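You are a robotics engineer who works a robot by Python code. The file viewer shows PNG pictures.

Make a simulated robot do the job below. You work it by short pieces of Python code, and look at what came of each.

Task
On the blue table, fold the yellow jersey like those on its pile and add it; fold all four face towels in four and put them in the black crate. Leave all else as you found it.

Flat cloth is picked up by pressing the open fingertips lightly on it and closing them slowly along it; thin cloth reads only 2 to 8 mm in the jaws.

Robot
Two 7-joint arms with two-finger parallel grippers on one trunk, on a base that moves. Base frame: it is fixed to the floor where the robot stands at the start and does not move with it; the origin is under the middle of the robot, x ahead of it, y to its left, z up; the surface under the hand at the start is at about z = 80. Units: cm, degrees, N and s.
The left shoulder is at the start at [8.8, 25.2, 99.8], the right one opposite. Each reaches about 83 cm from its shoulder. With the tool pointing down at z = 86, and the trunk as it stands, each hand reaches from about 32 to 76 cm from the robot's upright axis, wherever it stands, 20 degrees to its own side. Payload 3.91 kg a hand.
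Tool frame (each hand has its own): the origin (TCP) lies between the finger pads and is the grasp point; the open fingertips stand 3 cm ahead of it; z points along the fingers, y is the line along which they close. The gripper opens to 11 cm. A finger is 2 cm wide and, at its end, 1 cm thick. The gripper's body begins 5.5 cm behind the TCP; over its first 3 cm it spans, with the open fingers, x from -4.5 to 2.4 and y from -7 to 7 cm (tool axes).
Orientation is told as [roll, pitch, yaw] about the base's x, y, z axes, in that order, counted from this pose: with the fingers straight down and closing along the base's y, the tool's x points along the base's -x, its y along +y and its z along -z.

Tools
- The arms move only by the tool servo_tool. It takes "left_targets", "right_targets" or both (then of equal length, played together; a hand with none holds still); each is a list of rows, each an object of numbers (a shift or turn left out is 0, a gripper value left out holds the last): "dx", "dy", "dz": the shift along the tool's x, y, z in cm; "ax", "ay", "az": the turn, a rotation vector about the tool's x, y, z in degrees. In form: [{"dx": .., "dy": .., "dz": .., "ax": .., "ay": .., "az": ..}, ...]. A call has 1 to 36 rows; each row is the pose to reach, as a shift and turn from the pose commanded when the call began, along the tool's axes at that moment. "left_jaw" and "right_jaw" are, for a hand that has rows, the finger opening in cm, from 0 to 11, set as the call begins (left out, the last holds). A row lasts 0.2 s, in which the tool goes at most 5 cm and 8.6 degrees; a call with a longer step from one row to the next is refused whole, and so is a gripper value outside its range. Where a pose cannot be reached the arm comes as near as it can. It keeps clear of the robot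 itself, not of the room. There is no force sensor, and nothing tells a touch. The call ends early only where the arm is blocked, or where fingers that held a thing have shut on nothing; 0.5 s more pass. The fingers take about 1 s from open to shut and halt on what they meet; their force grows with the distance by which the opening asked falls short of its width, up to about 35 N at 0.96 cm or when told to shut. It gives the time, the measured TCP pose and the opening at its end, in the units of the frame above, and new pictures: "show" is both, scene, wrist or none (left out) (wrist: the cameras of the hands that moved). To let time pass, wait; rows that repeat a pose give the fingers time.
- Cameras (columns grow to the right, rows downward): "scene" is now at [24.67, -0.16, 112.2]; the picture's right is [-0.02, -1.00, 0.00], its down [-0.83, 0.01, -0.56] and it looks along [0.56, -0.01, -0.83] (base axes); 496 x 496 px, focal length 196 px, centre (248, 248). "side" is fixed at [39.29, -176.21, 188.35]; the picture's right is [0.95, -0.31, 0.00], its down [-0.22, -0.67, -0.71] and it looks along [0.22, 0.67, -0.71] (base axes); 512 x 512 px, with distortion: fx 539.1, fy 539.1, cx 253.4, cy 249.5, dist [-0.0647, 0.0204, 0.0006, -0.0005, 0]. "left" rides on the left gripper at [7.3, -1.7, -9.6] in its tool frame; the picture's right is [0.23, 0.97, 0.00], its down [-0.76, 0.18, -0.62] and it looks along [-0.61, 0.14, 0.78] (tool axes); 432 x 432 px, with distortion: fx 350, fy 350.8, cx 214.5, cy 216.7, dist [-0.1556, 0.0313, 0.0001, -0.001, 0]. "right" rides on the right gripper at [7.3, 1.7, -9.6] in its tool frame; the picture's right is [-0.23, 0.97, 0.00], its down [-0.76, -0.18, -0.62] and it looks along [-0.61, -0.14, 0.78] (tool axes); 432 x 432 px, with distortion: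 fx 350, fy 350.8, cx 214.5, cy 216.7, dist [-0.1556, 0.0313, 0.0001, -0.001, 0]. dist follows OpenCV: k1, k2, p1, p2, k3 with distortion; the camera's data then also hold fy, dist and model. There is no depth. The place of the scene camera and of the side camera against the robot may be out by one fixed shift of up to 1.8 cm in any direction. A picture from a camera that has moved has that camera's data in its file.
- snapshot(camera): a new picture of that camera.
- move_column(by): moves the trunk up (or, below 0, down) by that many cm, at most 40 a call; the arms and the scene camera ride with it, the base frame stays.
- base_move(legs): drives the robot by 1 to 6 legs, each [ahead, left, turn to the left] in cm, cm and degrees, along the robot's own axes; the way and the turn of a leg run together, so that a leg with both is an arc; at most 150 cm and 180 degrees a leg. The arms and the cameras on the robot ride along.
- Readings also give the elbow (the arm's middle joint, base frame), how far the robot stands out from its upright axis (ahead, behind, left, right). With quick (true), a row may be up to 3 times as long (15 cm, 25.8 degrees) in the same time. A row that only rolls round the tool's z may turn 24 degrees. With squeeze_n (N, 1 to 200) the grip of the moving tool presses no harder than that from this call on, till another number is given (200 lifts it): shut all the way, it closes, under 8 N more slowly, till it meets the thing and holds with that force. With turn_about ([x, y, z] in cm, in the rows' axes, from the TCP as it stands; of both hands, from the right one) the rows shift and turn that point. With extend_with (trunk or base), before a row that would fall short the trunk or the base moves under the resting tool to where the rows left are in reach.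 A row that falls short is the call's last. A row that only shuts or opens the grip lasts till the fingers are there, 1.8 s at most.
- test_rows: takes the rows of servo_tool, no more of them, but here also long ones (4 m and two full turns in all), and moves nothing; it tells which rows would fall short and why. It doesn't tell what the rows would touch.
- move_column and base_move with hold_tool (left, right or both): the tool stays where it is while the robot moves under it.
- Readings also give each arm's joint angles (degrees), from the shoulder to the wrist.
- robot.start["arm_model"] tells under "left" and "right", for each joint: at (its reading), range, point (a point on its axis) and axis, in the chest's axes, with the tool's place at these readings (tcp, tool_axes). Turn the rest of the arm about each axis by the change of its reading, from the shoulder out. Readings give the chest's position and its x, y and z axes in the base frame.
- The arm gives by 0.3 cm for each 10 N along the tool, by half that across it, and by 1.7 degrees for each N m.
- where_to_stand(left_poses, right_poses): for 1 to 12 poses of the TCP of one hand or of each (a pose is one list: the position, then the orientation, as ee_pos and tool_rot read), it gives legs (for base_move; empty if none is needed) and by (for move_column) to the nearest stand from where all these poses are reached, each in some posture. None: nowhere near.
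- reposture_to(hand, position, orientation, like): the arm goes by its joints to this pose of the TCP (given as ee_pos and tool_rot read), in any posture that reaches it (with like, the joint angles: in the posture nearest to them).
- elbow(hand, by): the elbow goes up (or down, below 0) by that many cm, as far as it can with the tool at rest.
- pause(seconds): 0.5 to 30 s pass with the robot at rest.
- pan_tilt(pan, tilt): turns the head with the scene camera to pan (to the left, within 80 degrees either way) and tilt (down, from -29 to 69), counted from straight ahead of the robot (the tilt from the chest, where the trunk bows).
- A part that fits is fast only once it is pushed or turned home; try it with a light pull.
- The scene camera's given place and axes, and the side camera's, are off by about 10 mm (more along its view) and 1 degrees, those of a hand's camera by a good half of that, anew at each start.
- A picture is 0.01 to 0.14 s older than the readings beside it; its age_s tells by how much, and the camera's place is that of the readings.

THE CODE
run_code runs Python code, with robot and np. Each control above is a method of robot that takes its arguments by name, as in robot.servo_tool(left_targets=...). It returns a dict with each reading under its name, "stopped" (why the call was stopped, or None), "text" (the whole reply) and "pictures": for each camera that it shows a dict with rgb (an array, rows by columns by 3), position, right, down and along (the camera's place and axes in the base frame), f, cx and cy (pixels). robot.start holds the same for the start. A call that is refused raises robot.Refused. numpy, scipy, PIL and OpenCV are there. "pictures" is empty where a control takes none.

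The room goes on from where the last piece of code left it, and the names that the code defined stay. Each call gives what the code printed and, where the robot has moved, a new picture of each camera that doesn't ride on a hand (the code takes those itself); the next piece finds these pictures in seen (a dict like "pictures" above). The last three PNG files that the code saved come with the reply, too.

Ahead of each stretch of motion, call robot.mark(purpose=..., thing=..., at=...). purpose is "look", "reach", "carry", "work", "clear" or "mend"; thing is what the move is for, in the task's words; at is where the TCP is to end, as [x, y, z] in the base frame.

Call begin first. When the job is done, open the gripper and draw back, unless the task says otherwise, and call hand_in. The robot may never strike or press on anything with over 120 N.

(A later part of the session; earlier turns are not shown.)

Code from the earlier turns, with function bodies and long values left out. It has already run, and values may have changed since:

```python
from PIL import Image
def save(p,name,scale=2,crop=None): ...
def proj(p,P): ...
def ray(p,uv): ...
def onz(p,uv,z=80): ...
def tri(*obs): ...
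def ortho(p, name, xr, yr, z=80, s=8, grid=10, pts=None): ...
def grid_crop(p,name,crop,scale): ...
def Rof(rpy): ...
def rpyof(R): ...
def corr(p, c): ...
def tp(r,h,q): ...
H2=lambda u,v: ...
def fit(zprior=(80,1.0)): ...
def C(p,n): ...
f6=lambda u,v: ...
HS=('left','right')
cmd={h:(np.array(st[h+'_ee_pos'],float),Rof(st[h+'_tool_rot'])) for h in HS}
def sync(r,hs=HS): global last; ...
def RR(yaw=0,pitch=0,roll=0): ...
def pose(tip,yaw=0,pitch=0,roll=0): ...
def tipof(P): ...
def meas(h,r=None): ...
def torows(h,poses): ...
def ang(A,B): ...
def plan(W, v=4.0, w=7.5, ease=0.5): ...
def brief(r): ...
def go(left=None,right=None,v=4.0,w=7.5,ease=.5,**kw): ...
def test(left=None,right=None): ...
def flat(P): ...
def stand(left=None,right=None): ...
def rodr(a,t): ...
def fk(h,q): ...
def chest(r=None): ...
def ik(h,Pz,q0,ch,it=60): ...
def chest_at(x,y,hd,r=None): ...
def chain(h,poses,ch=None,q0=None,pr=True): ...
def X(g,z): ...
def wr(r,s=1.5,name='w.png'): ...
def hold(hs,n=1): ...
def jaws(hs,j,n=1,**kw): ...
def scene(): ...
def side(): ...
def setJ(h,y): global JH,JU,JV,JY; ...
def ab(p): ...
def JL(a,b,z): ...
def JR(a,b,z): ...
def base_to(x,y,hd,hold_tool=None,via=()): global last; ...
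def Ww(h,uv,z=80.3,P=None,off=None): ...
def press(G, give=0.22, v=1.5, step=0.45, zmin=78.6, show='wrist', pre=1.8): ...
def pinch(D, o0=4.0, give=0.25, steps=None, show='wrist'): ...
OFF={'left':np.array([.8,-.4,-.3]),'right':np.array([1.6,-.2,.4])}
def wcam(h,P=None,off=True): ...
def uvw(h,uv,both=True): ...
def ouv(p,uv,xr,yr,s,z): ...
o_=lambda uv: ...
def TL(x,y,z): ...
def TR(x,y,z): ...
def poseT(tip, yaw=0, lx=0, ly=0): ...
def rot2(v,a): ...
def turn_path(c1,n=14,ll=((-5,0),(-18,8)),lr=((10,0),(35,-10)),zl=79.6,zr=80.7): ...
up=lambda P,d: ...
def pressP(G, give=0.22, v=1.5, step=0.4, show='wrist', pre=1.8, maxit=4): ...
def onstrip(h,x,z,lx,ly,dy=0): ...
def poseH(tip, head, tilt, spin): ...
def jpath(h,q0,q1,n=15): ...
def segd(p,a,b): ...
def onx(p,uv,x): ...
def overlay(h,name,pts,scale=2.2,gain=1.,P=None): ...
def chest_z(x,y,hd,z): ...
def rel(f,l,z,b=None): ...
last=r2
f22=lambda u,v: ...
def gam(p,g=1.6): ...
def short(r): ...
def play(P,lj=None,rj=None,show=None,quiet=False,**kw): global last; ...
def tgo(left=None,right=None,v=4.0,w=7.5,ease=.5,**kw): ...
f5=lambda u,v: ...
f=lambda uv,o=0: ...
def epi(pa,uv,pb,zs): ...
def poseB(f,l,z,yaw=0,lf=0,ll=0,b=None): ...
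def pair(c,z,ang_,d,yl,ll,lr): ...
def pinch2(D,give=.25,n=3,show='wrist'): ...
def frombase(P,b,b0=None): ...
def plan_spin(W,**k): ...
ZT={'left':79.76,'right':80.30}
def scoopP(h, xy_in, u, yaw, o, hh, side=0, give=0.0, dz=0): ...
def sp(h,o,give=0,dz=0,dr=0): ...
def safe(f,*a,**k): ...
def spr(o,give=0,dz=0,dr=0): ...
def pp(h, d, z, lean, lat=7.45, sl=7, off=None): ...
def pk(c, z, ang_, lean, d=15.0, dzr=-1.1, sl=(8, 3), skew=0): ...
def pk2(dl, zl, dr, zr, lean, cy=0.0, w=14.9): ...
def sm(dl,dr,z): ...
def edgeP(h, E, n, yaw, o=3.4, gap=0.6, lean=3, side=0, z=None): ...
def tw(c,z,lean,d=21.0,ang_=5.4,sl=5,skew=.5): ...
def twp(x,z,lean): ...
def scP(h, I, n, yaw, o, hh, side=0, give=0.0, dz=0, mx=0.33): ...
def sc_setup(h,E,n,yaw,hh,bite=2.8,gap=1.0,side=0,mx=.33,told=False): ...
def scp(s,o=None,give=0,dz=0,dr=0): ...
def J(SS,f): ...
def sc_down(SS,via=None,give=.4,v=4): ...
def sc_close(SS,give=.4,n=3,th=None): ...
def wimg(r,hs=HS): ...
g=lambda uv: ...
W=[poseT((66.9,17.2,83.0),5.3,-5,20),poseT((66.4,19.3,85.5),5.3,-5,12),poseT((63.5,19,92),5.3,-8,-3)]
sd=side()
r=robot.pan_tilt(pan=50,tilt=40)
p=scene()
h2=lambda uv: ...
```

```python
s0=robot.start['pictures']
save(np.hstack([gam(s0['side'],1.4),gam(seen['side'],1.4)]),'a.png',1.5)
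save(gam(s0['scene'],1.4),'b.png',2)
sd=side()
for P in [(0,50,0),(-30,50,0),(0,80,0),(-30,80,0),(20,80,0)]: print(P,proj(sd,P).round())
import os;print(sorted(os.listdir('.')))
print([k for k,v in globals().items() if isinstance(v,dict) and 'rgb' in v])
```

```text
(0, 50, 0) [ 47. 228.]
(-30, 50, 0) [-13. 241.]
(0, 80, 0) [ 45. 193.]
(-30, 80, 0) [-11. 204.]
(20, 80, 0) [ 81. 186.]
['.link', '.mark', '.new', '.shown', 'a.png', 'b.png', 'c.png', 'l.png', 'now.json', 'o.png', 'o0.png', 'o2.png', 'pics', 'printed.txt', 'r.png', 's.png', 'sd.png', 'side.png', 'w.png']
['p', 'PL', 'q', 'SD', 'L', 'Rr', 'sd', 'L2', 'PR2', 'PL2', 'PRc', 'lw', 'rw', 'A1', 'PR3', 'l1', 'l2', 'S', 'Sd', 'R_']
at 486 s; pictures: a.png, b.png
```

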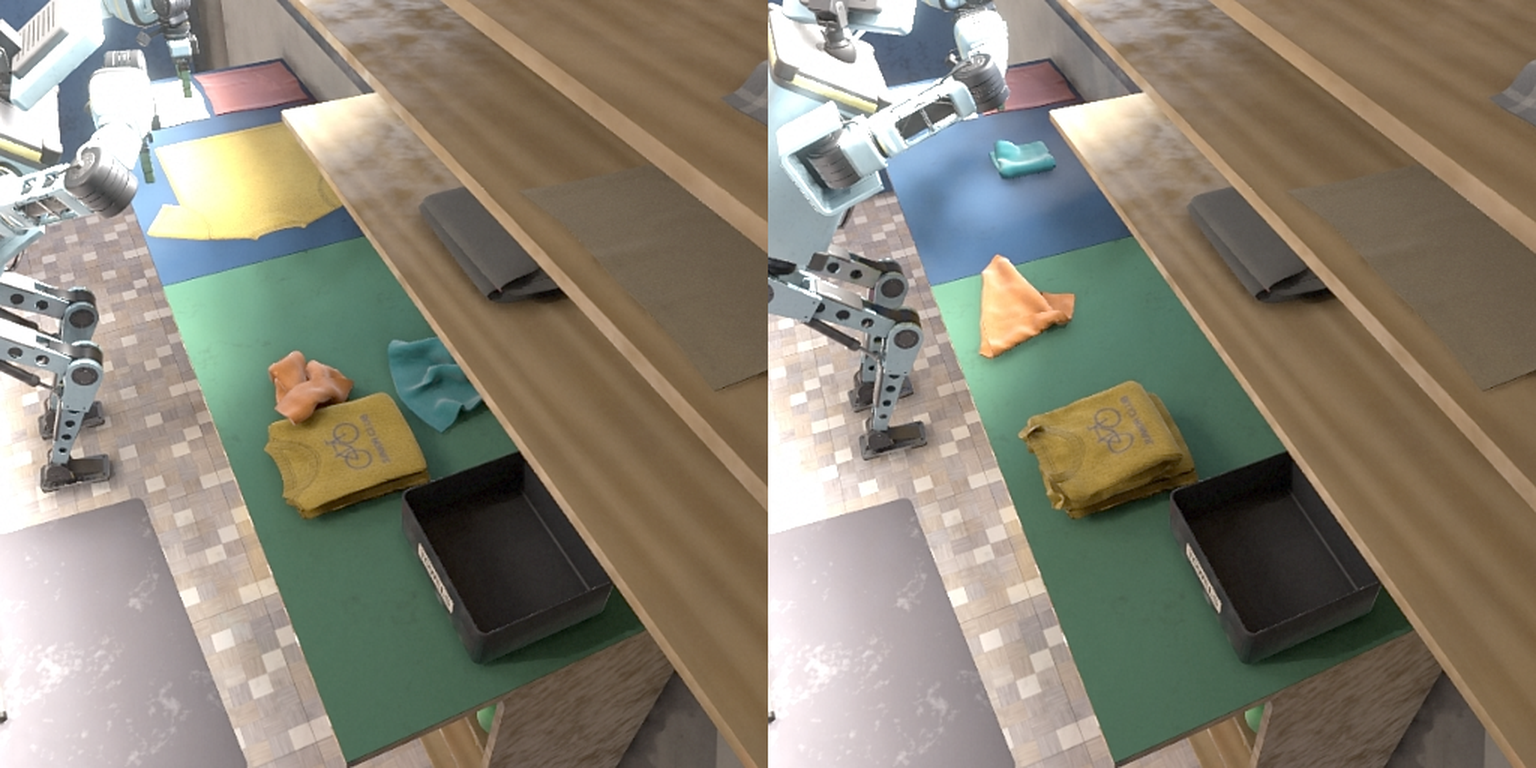

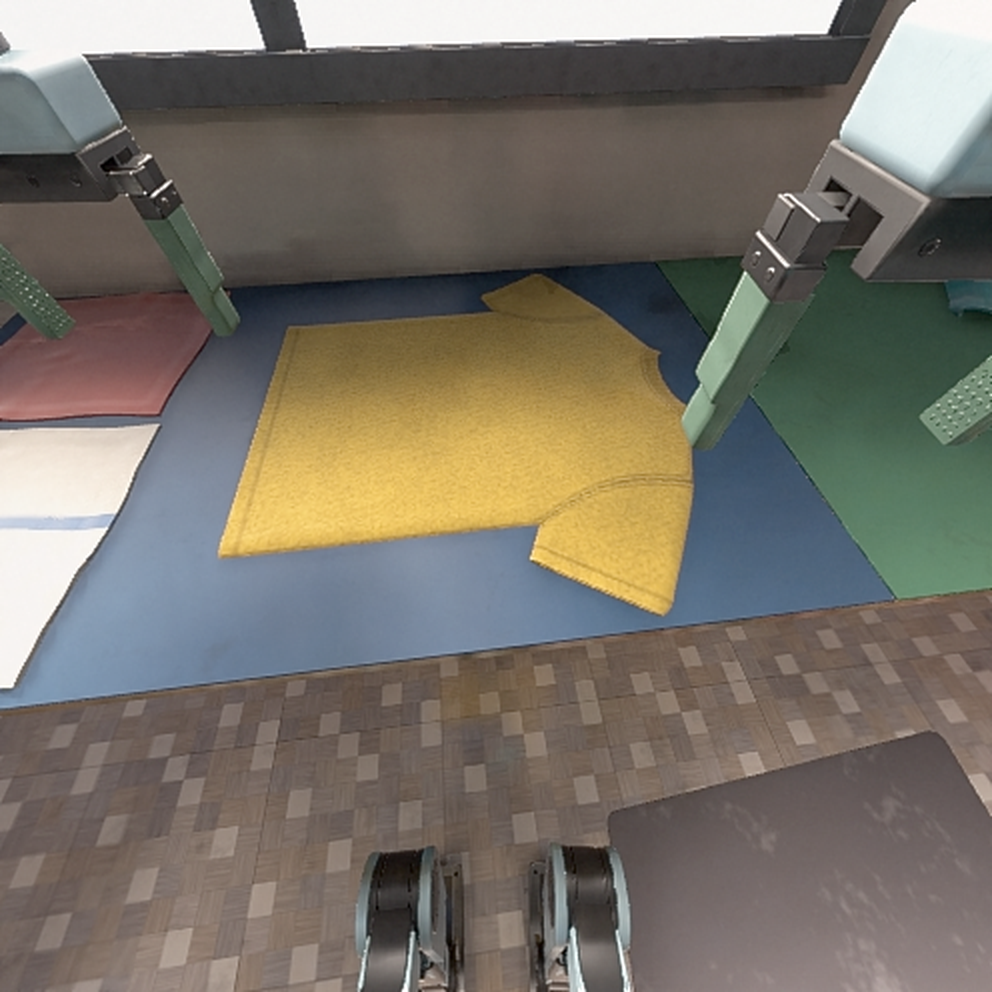

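```python
A=3.6
def seqW(lean_end=-30):
    u=rot2([1,0],A);cf=np.array([57.7,51.3])
    S=[tw(cf-1.1*u,88,0,ang_=A,sl=0),tw(cf-1.1*u,80.1,3,ang_=A,sl=0),tw(cf-4*u,84.5,3,ang_=A,sl=0),tw(cf-13.8*u,89.5,-8,ang_=A,sl=0),tw(cf-21*u,86.5,-20,ang_=A,sl=0),tw(cf-25.3*u,82.2,lean_end,ang_=A,sl=0),tw(cf-29*u,82.3,lean_end+8,ang_=A,sl=0)]
    return S
for bx in (-16,-13,-10,-7):
    b=(bx,51.3-(57.7-bx)*np.tan(np.radians(A)),A)
    S=seqW()
    print(b,test(left=[frombase(s[0],b) for s in S],right=[frombase(s[1],b) for s in S]))
```

```text
(-16, np.float64(46.66318902340601), 3.6) left hand would fall short: row 1, 2, 3 (row 1: the arm is stretched; short by 3.4 cm and 5.0 degrees; the last pose is in reach with the trunk moved by 5.0 cm; with extend_with the robot looks for a place from which the rows are in reach)
right hand would fall short: row 1, 2, 3 (row 1: the arm is stretched; short by 5.3 cm and 16.0 degrees; another posture of the arm reaches the last pose; with extend_with the robot looks for a place from which the rows are in reach)
(-13, np.float64(46.85193302516696), 3.6) left hand would fall short: row 2 (row 2: the arm is stretched; short by 5.9 cm and 3.0 degrees; another posture of the arm reaches the last pose; with extend_with the robot looks for a place from which the rows are in reach)
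right hand would fall short: row 1, 2 (row 1: the arm is stretched; short by 1.3 cm and 4.0 degrees; another posture of the arm reaches the last pose; with extend_with the robot looks for a place from which the rows are in reach)
(-10, np.float64(47.04067702692791), 3.6) every row is in reach
(-7, np.float64(47.22942102868886), 3.6) left hand would fall short: row 7 (row 7: joint 4 at its end (1 is at the shoulder); short by 1.0 cm and 2.0 degrees; the last pose is in reach with the trunk moved by 5.0 cm; with extend_with the robot looks for a place from which the rows are in reach)
at 486 s; pictures: scene, side
```

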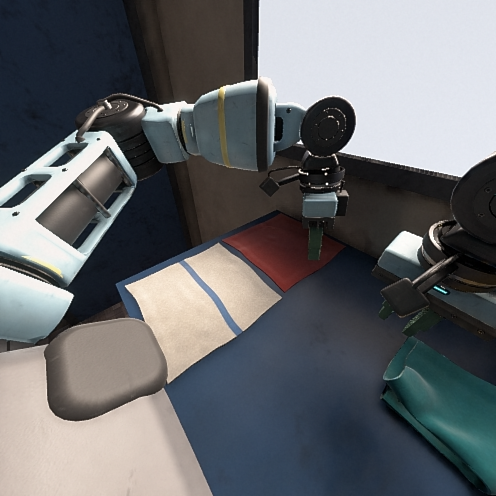

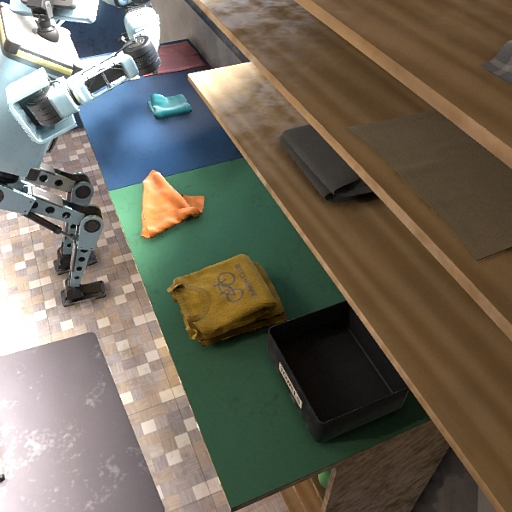

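```python
C0=np.array(robot.start['chest position']);R0=np.array(robot.start['chest axes']).T
SH={h:R0.T@(np.array([8.8,s*25.2,99.8])-C0) for h,s in (('left',1),('right',-1))}
print(C0,SH)
def sw(h,P,b,z):
    c,R=chest_z(*b,z);return np.linalg.norm(tipof(P)-22*P[1][:,2]-(c+R@SH[h]))
S=seqW()
for bx,z in ((-13,104),(-10,104),(-7,104),(-2,114),(-2,118),(0,116),(0,119),(0,122)):
    b=(bx,51.3-(57.7-bx)*np.tan(np.radians(A)),A)
    print(bx,z,[[round(sw(h,s[i],b,z),1) for s in S] for i,h in enumerate(HS)])
for bx in (8,10,12):
  for z in (104,118):
    print('red',bx,z,[[round(sw(h,tw((x,52),82.2,l,ang_=A,sl=0)[i],(bx,48.5,A),z),1) for x,l in ((44,0),(66,28),(70,20))] for i,h in enumerate(HS)])
```

```text
[  7.21   0.   100.95] {'left': array([ 1.962206e+00,  2.520000e+01, -5.380000e-04]), 'right': array([ 1.962206e+00, -2.520000e+01, -5.380000e-04])}
-13 104 [[np.float64(70.7), np.float64(74.0), np.float64(69.2), np.float64(61.0), np.float64(59.1), np.float64(59.7), np.float64(55.8)], [np.float64(71.1), np.float64(74.2), np.float64(69.5), np.float64(61.3), np.float64(59.4), np.float64(59.9), np.float64(55.9)]]
-10 104 [[np.float64(68.1), np.float64(71.5), np.float64(66.6), np.float64(58.5), np.float64(56.7), np.float64(57.4), np.float64(53.6)], [np.float64(68.5), np.float64(71.7), np.float64(66.9), np.float64(58.8), np.float64(56.9), np.float64(57.5), np.float64(53.7)]]
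-7 104 [[np.float64(65.5), np.float64(69.0), np.float64(64.1), np.float64(56.0), np.float64(54.3), np.float64(55.1), np.float64(51.5)], [np.float64(65.8), np.float64(69.3), np.float64(64.4), np.float64(56.2), np.float64(54.5), np.float64(55.2), np.float64(51.5)]]
-2 114 [[np.float64(68.8), np.float64(73.3), np.float64(68.2), np.float64(60.0), np.float64(59.0), np.float64(60.3), np.float64(57.6)], [np.float64(69.0), np.float64(73.4), np.float64(68.3), np.float64(60.1), np.float64(59.1), np.float64(60.3), np.float64(57.5)]]
-2 118 [[np.float64(72.0), np.float64(76.8), np.float64(71.6), np.float64(63.5), np.float64(62.7), np.float64(64.0), np.float64(61.5)], [np.float64(72.2), np.float64(76.9), np.float64(71.7), np.float64(63.5), np.float64(62.6), np.float64(64.0), np.float64(61.3)]]
0 116 [[np.float64(68.9), np.float64(73.7), np.float64(68.5), np.float64(60.4), np.float64(59.5), np.float64(61.0), np.float64(58.4)], [np.float64(69.0), np.float64(73.7), np.float64(68.5), np.float64(60.4), np.float64(59.5), np.float64(60.9), np.float64(58.3)]]
0 119 [[np.float64(71.4), np.float64(76.3), np.float64(71.1), np.float64(63.0), np.float64(62.3), np.float64(63.8), np.float64(61.4)], [np.float64(71.5), np.float64(76.3), np.float64(71.2), np.float64(63.0), np.float64(62.2), np.float64(63.7), np.float64(61.2)]]
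0 122 [[np.float64(73.9), np.float64(79.0), np.float64(73.8), np.float64(65.7), np.float64(65.1), np.float64(66.7), np.float64(64.3)], [np.float64(74.0), np.float64(79.0), np.float64(73.8), np.float64(65.7), np.float64(65.0), np.float64(66.5), np.float64(64.1)]]
red 8 104 [[np.float64(48.4), np.float64(56.2), np.float64(61.7)], [np.float64(48.4), np.float64(56.4), np.float64(61.9)]]
red 8 118 [[np.float64(61.9), np.float64(68.3), np.float64(73.3)], [np.float64(61.8), np.float64(68.3), np.float64(73.4)]]
red 10 104 [[np.float64(47.3), np.float64(54.7), np.float64(60.2)], [np.float64(47.3), np.float64(54.9), np.float64(60.3)]]
red 10 118 [[np.float64(60.9), np.float64(67.0), np.float64(71.9)], [np.float64(60.8), np.float64(67.0), np.float64(72.0)]]
red 12 104 [[np.float64(46.2), np.float64(53.3), np.float64(58.6)], [np.float64(46.1), np.float64(53.4), np.float64(58.8)]]
red 12 118 [[np.float64(60.0), np.float64(65.7), np.float64(70.6)], [np.float64(59.8), np.float64(65.7), np.float64(70.6)]]
at 486 s; pictures: none, as the robot has not moved
```

```python
R0=np.diag([-1.,1.,-1.])
print(brief(last))
for h in HS: print(ang(meas(h)[1],cmd[h][1]))
S=seqW()
for bx,z in ((-13,104),(-10,104),(-7,104),(-2,114),(-2,118),(0,116),(0,119),(0,122)):
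    b=(bx,51.3-(57.7-bx)*np.tan(np.radians(A)),A)
    print(bx,z,[[float(round(sw(h,s[i],b,z),1)) for s in S] for i,h in enumerate(HS)])
for bx in (8,10,12):
  for z in (104,118):
    print('red',bx,z,[[float(round(sw(h,tw((x,52),82.2,l,ang_=A,sl=0)[i],(bx,48.5,A),z),1)) for x,l in ((44,0),(66,28),(70,20))] for i,h in enumerate(HS)])
```

```text
t=485.7 stopped=None base=[14.29, 8.13, 5.3]
 left tip [64.78 35.16 92.01] rot [-6.4, -7.7, -49.3] open 2.19  tcp-cmd [0. 0. 0.]
 right tip [63.5  18.99 92.04] rot [2.3, -8.4, 5.0] open 2.23  tcp-cmd [0. 0. 0.]
0.0
0.0
-13 104 [[64.7, 65.4, 62.7, 49.8, 38.4, 31.3, 30.4], [65.4, 66.1, 63.4, 50.5, 39.0, 31.6, 30.8]]
-10 104 [[61.8, 62.5, 59.8, 47.0, 35.7, 28.7, 27.8], [62.5, 63.1, 60.4, 47.6, 36.2, 29.0, 28.1]]
-7 104 [[58.9, 59.6, 56.9, 44.2, 33.0, 26.2, 25.4], [59.6, 60.2, 57.5, 44.8, 33.5, 26.4, 25.6]]
-2 114 [[55.6, 57.8, 54.3, 40.7, 30.7, 26.7, 25.4], [56.2, 58.2, 54.8, 41.1, 30.9, 26.5, 25.2]]
-2 118 [[56.8, 59.5, 55.7, 41.8, 32.5, 29.3, 27.9], [57.3, 59.8, 56.2, 42.2, 32.6, 29.1, 27.7]]
0 116 [[54.3, 56.7, 53.1, 39.3, 29.9, 26.6, 25.3], [54.8, 57.1, 53.5, 39.7, 30.0, 26.4, 25.0]]
0 119 [[55.2, 58.1, 54.2, 40.3, 31.4, 28.7, 27.3], [55.7, 58.4, 54.6, 40.7, 31.4, 28.4, 27.0]]
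0 122 [[56.3, 59.5, 55.6, 41.5, 33.1, 31.0, 29.6], [56.8, 59.9, 55.9, 41.8, 33.1, 30.7, 29.2]]
red 8 104 [[32.1, 63.1, 64.3], [33.6, 63.6, 64.7]]
red 8 118 [[37.1, 67.6, 68.5], [38.2, 68.0, 68.8]]
red 10 104 [[30.3, 61.1, 62.3], [31.9, 61.7, 62.8]]
red 10 118 [[35.3, 65.7, 66.6], [36.6, 66.1, 66.9]]
red 12 104 [[28.4, 59.2, 60.4], [30.3, 59.8, 60.9]]
red 12 118 [[33.6, 63.8, 64.7], [35.0, 64.3, 65.1]]
at 486 s; pictures: none, as the robot has not moved
```

```python
robot.mark(purpose='reach',thing='white face towel',at=[56,51,90])
r=base_to(-2,47.5,3.6)
r=robot.move_column(by=13);sync(r);print(brief(r),r['chest position'])
r=robot.pan_tilt(pan=0,tilt=52);sync(r)
p=scene();save(gam(p,1.2),'s.png',2)
ortho(p,'o.png',(22,92),(28,74),80.2,14,5)
```

```text
[[-13.18669369897922, 40.51672856632498, -1.6999999999999997]]
t=489.7 stopped=None base=[-2.02, 47.52, 3.5]
 left tip [49.46 73.04 91.98] rot [-6.5, -7.7, -51.0] open 2.19  tcp-cmd [0. 0. 0.]
 right tip [47.72 56.93 91.99] rot [2.3, -8.4, 3.2] open 2.23  tcp-cmd [0. 0. 0.]
t=491.8 stopped=None base=[-2.01, 47.51, 3.5]
 left tip [ 49.39  73.04 104.89] rot [-6.4, -7.7, -51.1] open 2.19  tcp-cmd [0. 0. 0.]
 right tip [ 47.71  56.87 104.9 ] rot [2.2, -8.5, 3.2] open 2.23  tcp-cmd [0. 0. 0.] [2.25, 47.92, 116.55]
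at 493 s; pictures: scene, side, s.png, o.png
```

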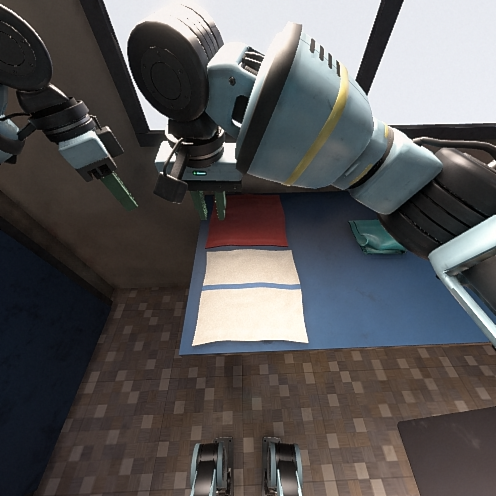

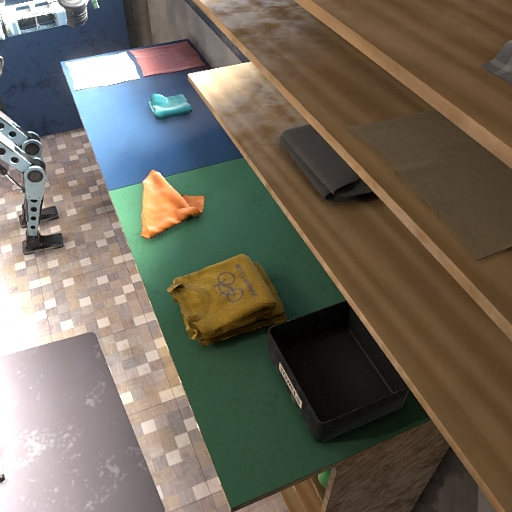

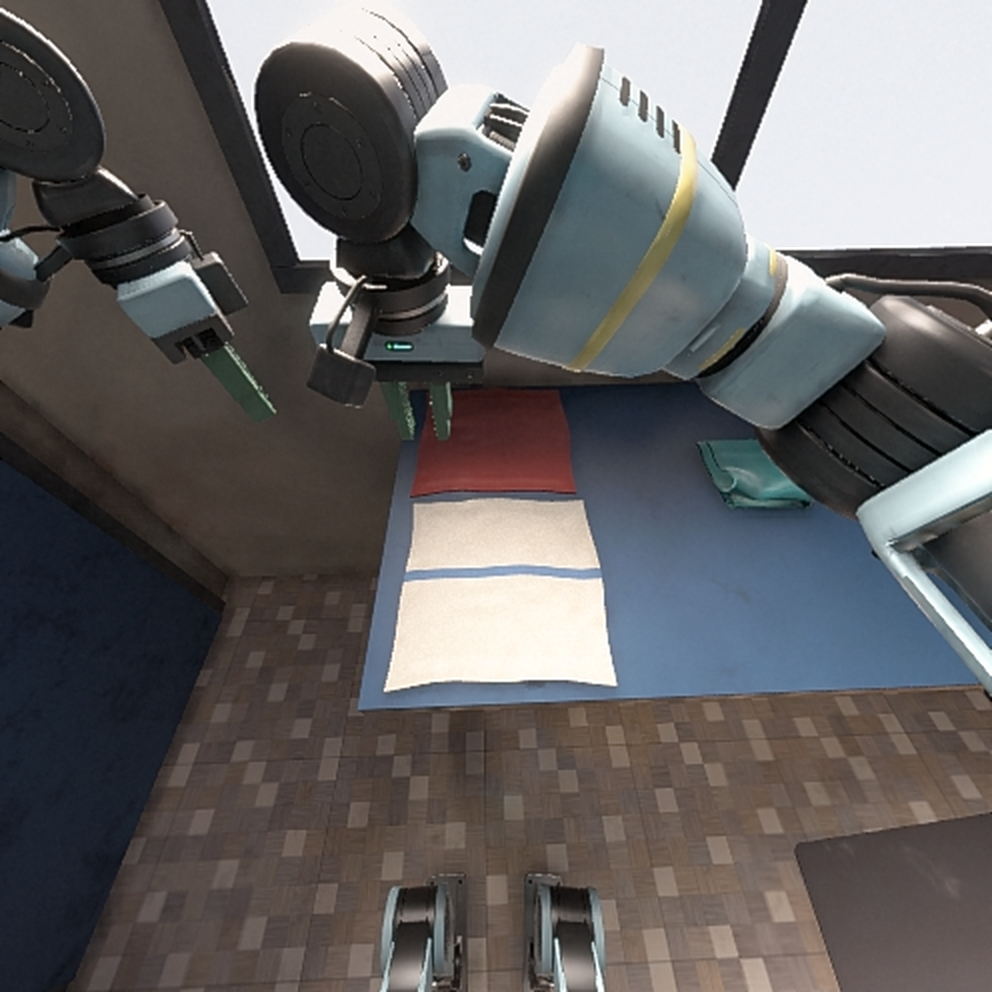

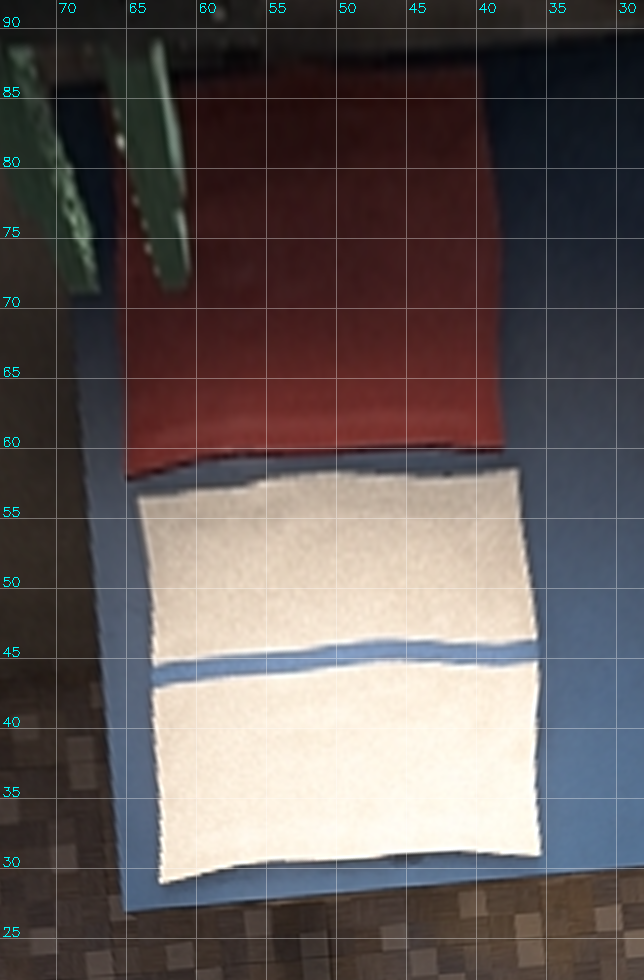

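```python
nW=-rot2([1,0],A)
EW={'left':np.array([56.8,61.1]),'right':np.array([58.1,40.2])}
YW={'left':A-90,'right':A+90}
G={h:edgeP(h,EW[h]+OFF[h][:2],nW,YW[h],o=3.4,gap=.25,lean=3)[0] for h in HS}
robot.mark(purpose='reach',thing='white face towel',at=list(map(float,(G['left'][0]+G['right'][0])/2)))
r=tgo(left=[up(G['left'],9),up(G['left'],2.5)],right=[up(G['right'],9),up(G['right'],2.5)],v=4,lj=3.4,rj=3.4,show='wrist')
wr(r)
ims=[]
for h in HS:
    q=wcam(h,r['pictures'],off=False);c=EW[h]+OFF[h][:2]
    ortho(q,h[0]+'.png',(int(c[0])-7,int(c[0])+7),(int(c[1])-7,int(c[1])+7),ZT[h]+.2,45,1,pts=[c]);ims.append(np.array(Image.open(h[0]+'.png')))
save(np.hstack(ims),'o.png',1)
```

```text
t=497.0 stopped=None base=[-2.01, 47.5, 3.5]
 left tip [56.23 60.59 82.48] rot [-3.1, -0.2, -86.1] open 3.39  tcp-cmd [ 0.08 -0.01  0.05]
 right tip [58.22 39.99 82.99] rot [3.3, -0.2, 93.7] open 3.44  tcp-cmd [-0.02  0.07 -0.06]
at 497 s; pictures: scene, side, l.png, r.png, o.png
```

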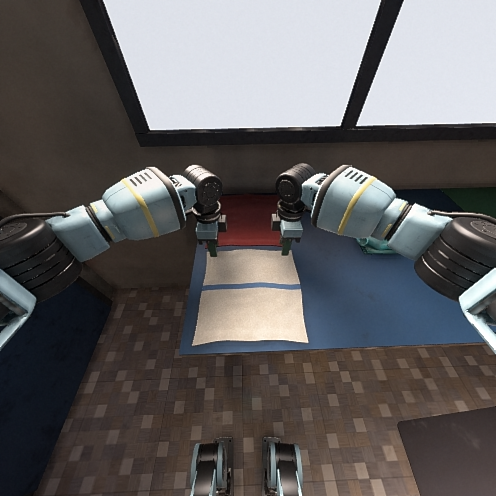

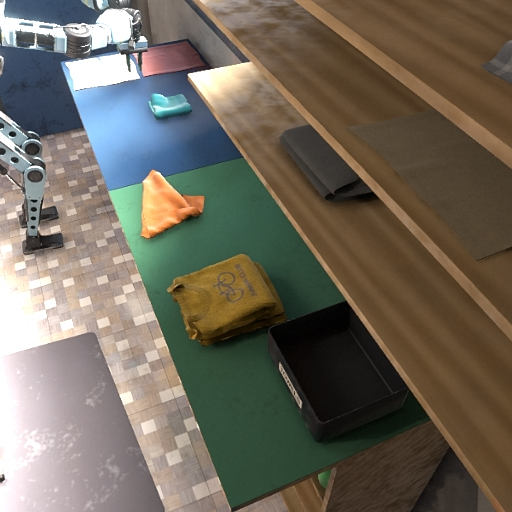

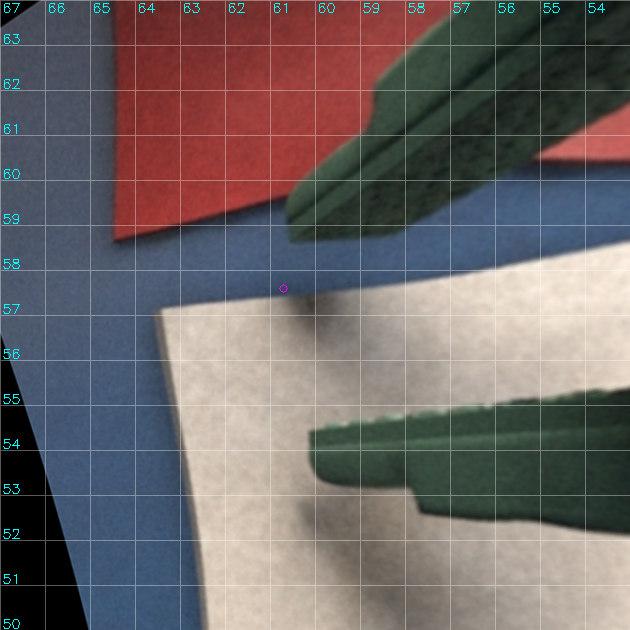

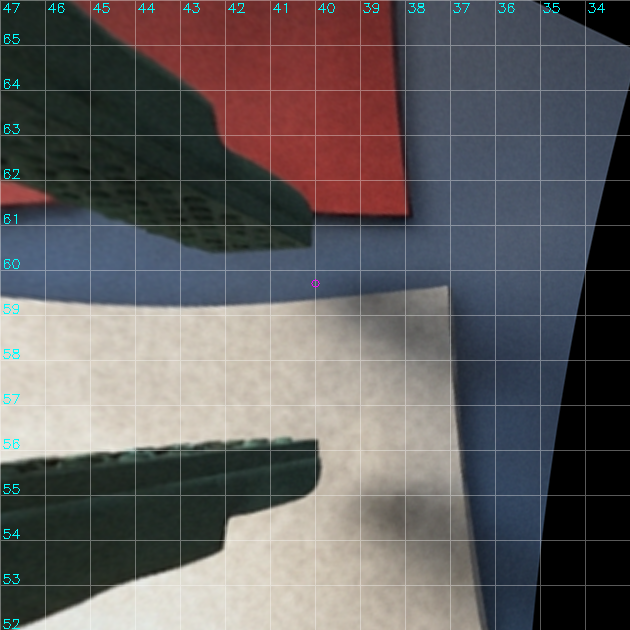

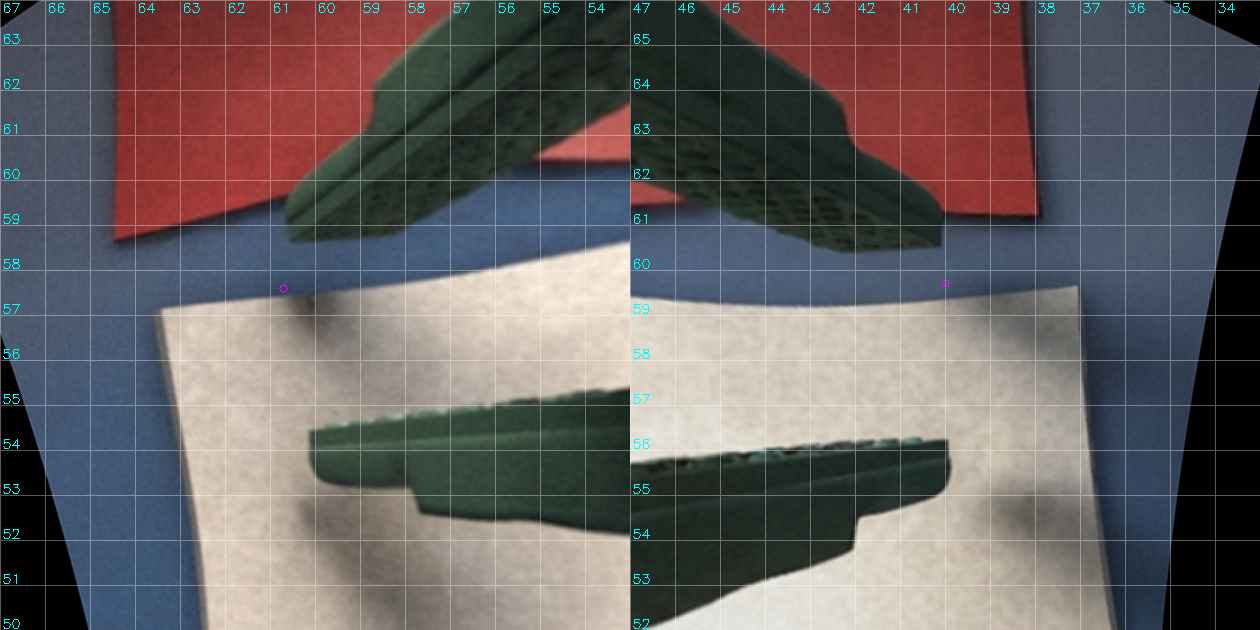

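```python
G={'left':edgeP('left',[57.45,60.7],nW,YW['left'],o=3.4,gap=.4,lean=3)[0],'right':edgeP('right',[59.35,40.0],nW,YW['right'],o=3.4,gap=.4,lean=3)[0]}
r=pressP(G,pre=1.0)
r=pinch2({h:nW*1.5 for h in HS})
PG={h:tipof(cmd[h]) for h in HS}
robot.mark(purpose='work',thing='white face towel',at=[50,51,89])
u=rot2([1,0],A)
def offs(d,z,lean,sl=0):
    out=[]
    for h,s in (('left',1),('right',-1)):
        R=rodr([0,0,1],np.radians(A))@rodr([0,1,0],np.radians(lean))@rodr([1,0,0],np.radians(-s*sl))@RR(-90*s)
        t=np.r_[PG[h][:2]+d*rot2([1,0],A),z+OFF[h][2]];out.append((t-3*R[:,2],R))
    return out
a=offs(-1.8,84.2,2)
r=tgo(left=a[0],right=a[1],v=2.5,show='wrist');wr(r)
p=scene();save(gam(p,1.1),'s.png',5,crop=(170,200,340,370))
```

```text
t=497.8 stopped=None base=[-2.01, 47.5, 3.5]
 left tip [56.22 60.57 79.99] rot [-3.1, -0.2, -86.1] open 3.38  tcp-cmd [ 0.07 -0.04  0.28]
 right tip [57.98 39.97 80.51] rot [3.2, -0.3, 93.6] open 3.44  tcp-cmd [-0.06  0.03  0.18]
t=500.1 stopped=None base=[-2.01, 47.5, 3.5]
 left tip [54.72 60.42 80.06] rot [-2.8, -0.4, -86.3] open 0.40  tcp-cmd [ 0.05 -0.08  0.32]
 right tip [56.56 39.95 80.59] rot [3.0, -0.3, 93.5] open 0.40  tcp-cmd [0.01 0.11 0.33]
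t=501.0 stopped=None base=[-2.01, 47.5, 3.5]
 left tip [52.93 60.37 83.94] rot [-2.1, -0.2, -86.4] open 0.40  tcp-cmd [ 0.08 -0.03  0.04]
 right tip [54.72 39.72 84.57] rot [2.6, -0.2, 93.5] open 0.40  tcp-cmd [-0.    0.   -0.03]
at 501 s; pictures: scene, side, w.png, s.png
```

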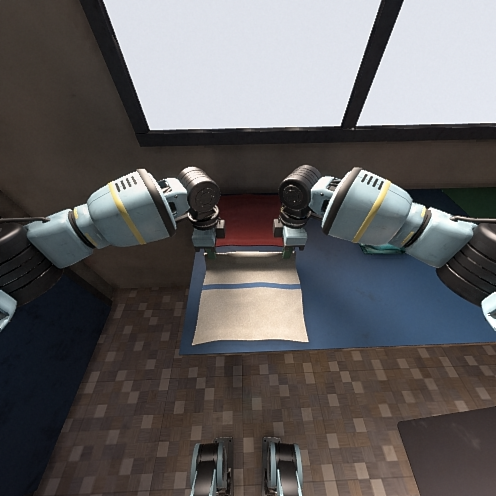

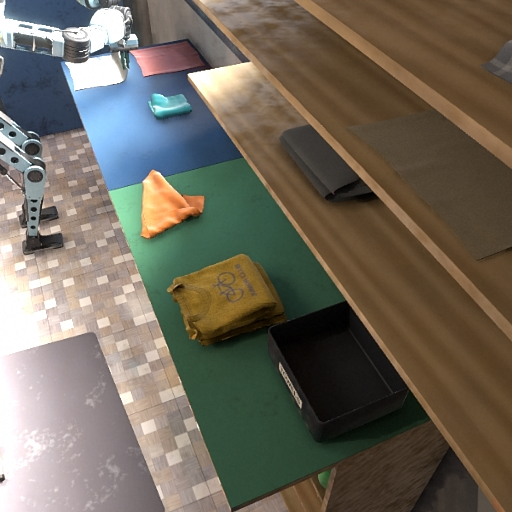

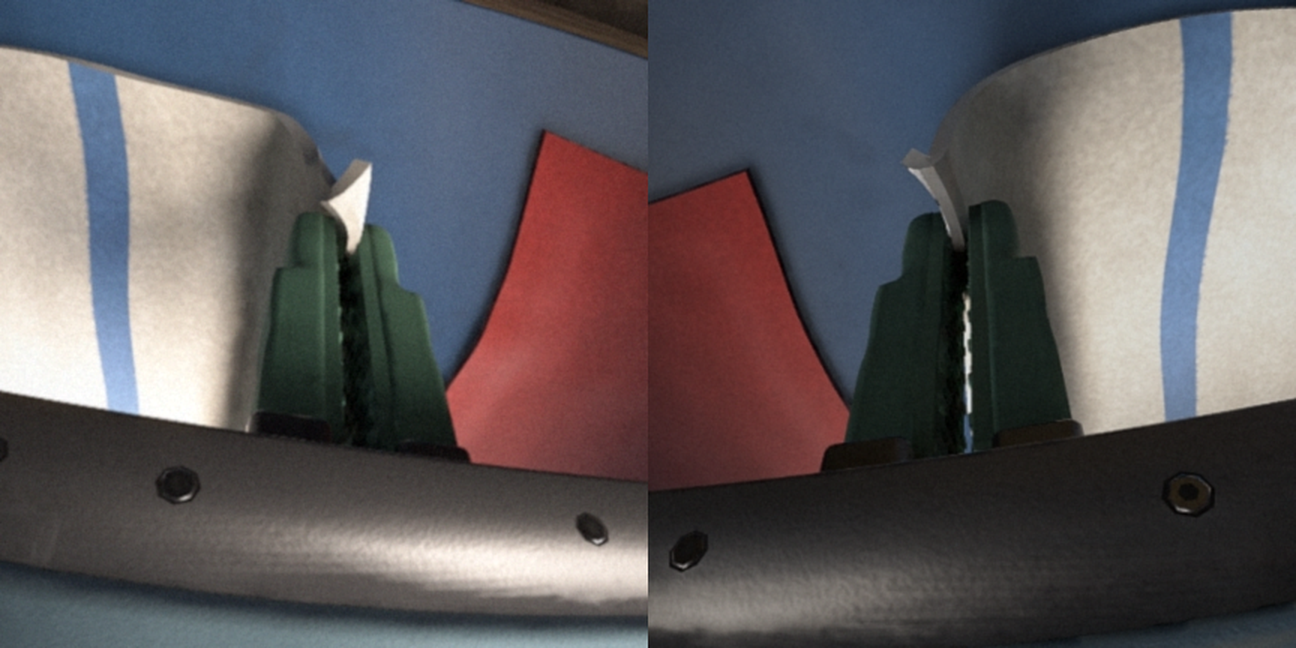

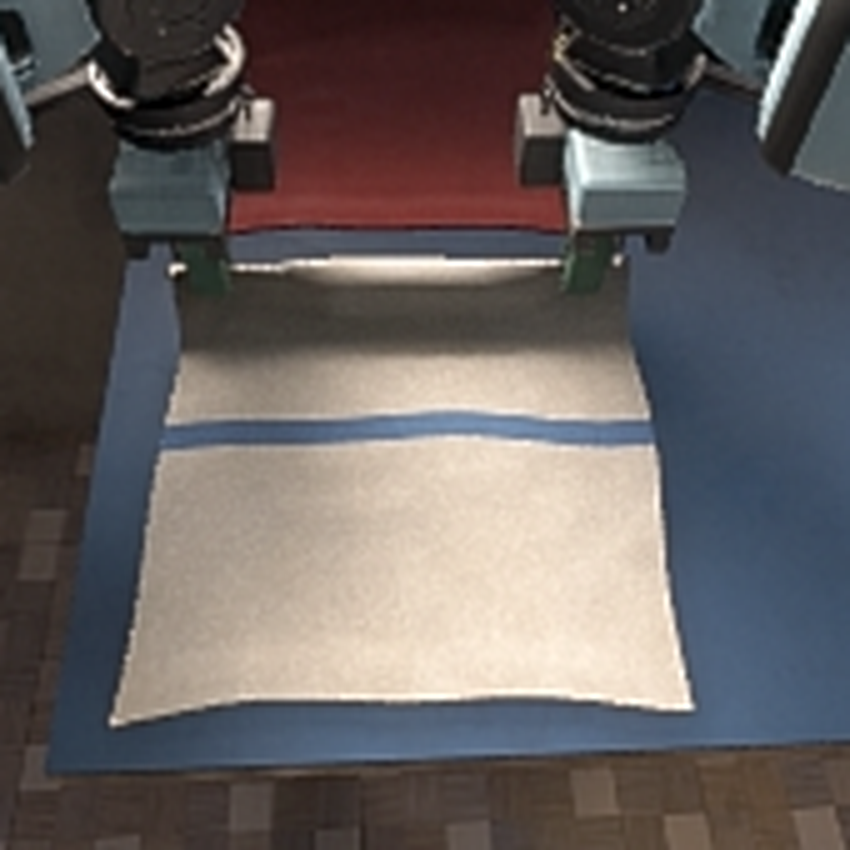

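```python
S=[offs(-5.5,87.6,-2),offs(-11.5,89.0,-10),offs(-17.8,86.3,-22),offs(-21.9,82.2,-31)]
robot.mark(purpose='work',thing='white face towel',at=list(map(float,(S[-1][0][0]+S[-1][1][0])/2)))
r=tgo(left=[s[0] for s in S],right=[s[1] for s in S],v=3.2,show='wrist');wr(r)
p=scene();save(gam(p,1.1),'s.png',5,crop=(160,230,350,400))
```

```text
t=503.1 stopped=None base=[-2.01, 47.5, 3.5]
 left tip [32.82 59.02 81.94] rot [30.9, 0.1, -86.2] open 0.39  tcp-cmd [ 0.02 -0.14  0.04]
 right tip [34.6  38.49 82.67] rot [-30.6, -0.1, 93.6] open 0.39  tcp-cmd [-0.08  0.04  0.08]
at 503 s; pictures: scene, side, w.png, s.png
```

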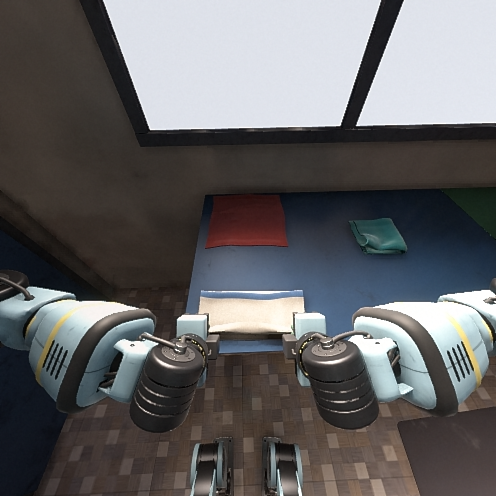

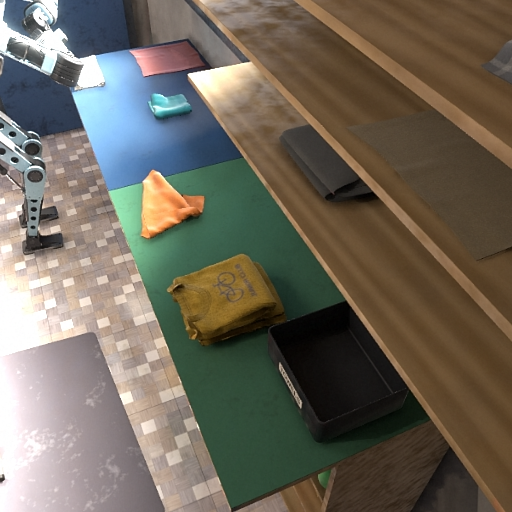

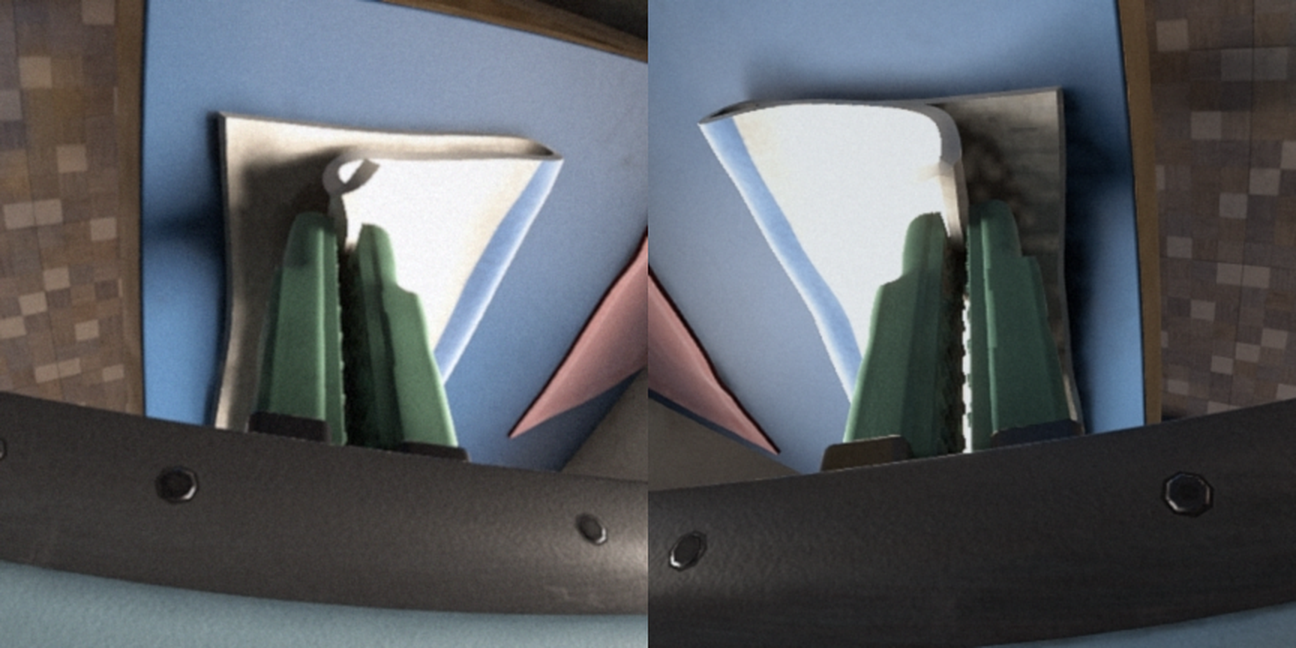

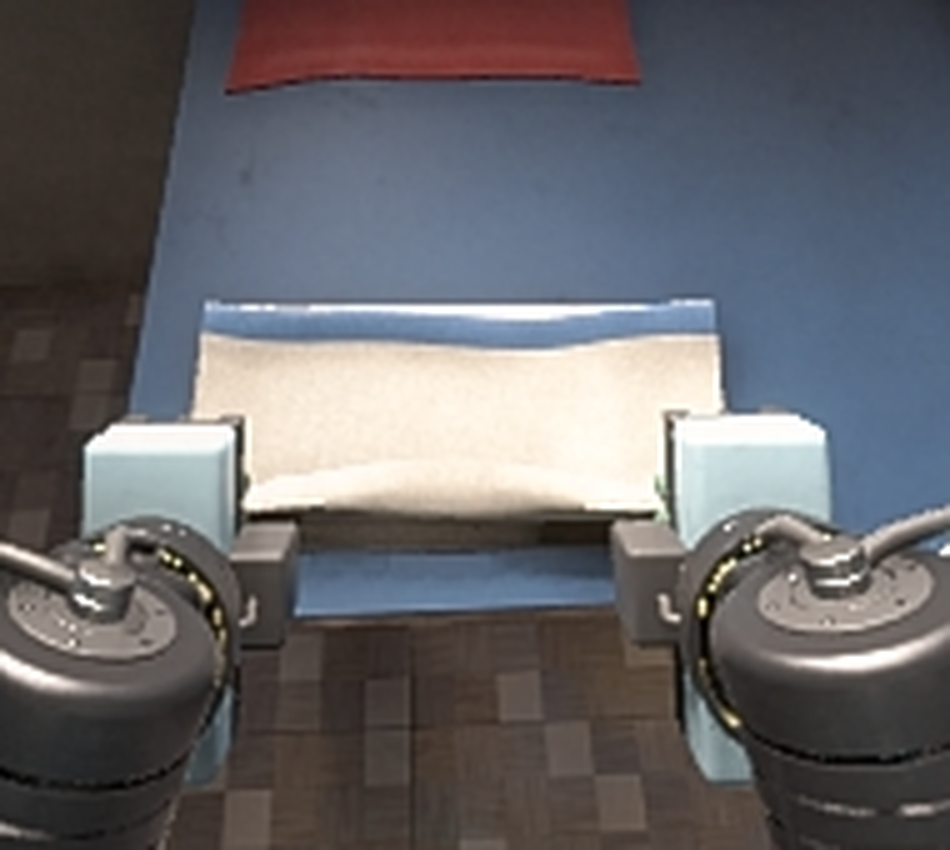

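```python
robot.mark(purpose='clear',thing='white face towel',at=[35,49,93])
r=safe(jaws,HS,2.2,quiet=True)
S=[offs(-25.6,82.1,-23),offs(-26.6,85,-12),offs(-23,90.5,0)]
r=tgo(left=[s[0] for s in S],right=[s[1] for s in S],v=3.2,show='wrist');wr(r)
p=scene();save(gam(p,1.1),'s.png',5,crop=(160,230,350,400))
ortho(p,'o.png',(22,52),(28,70),80.5,22,2)
```

```text
t=505.8 stopped=None base=[-2.02, 47.5, 3.5]
 left tip [31.72 58.96 90.31] rot [-0.2, -0.2, -86.3] open 2.19  tcp-cmd [ 0.03 -0.11  0.11]
 right tip [33.56 38.43 90.94] rot [0.1, -0.2, 93.7] open 2.19  tcp-cmd [-0.03  0.04  0.04]
at 506 s; pictures: scene, side, w.png, s.png, o.png
```

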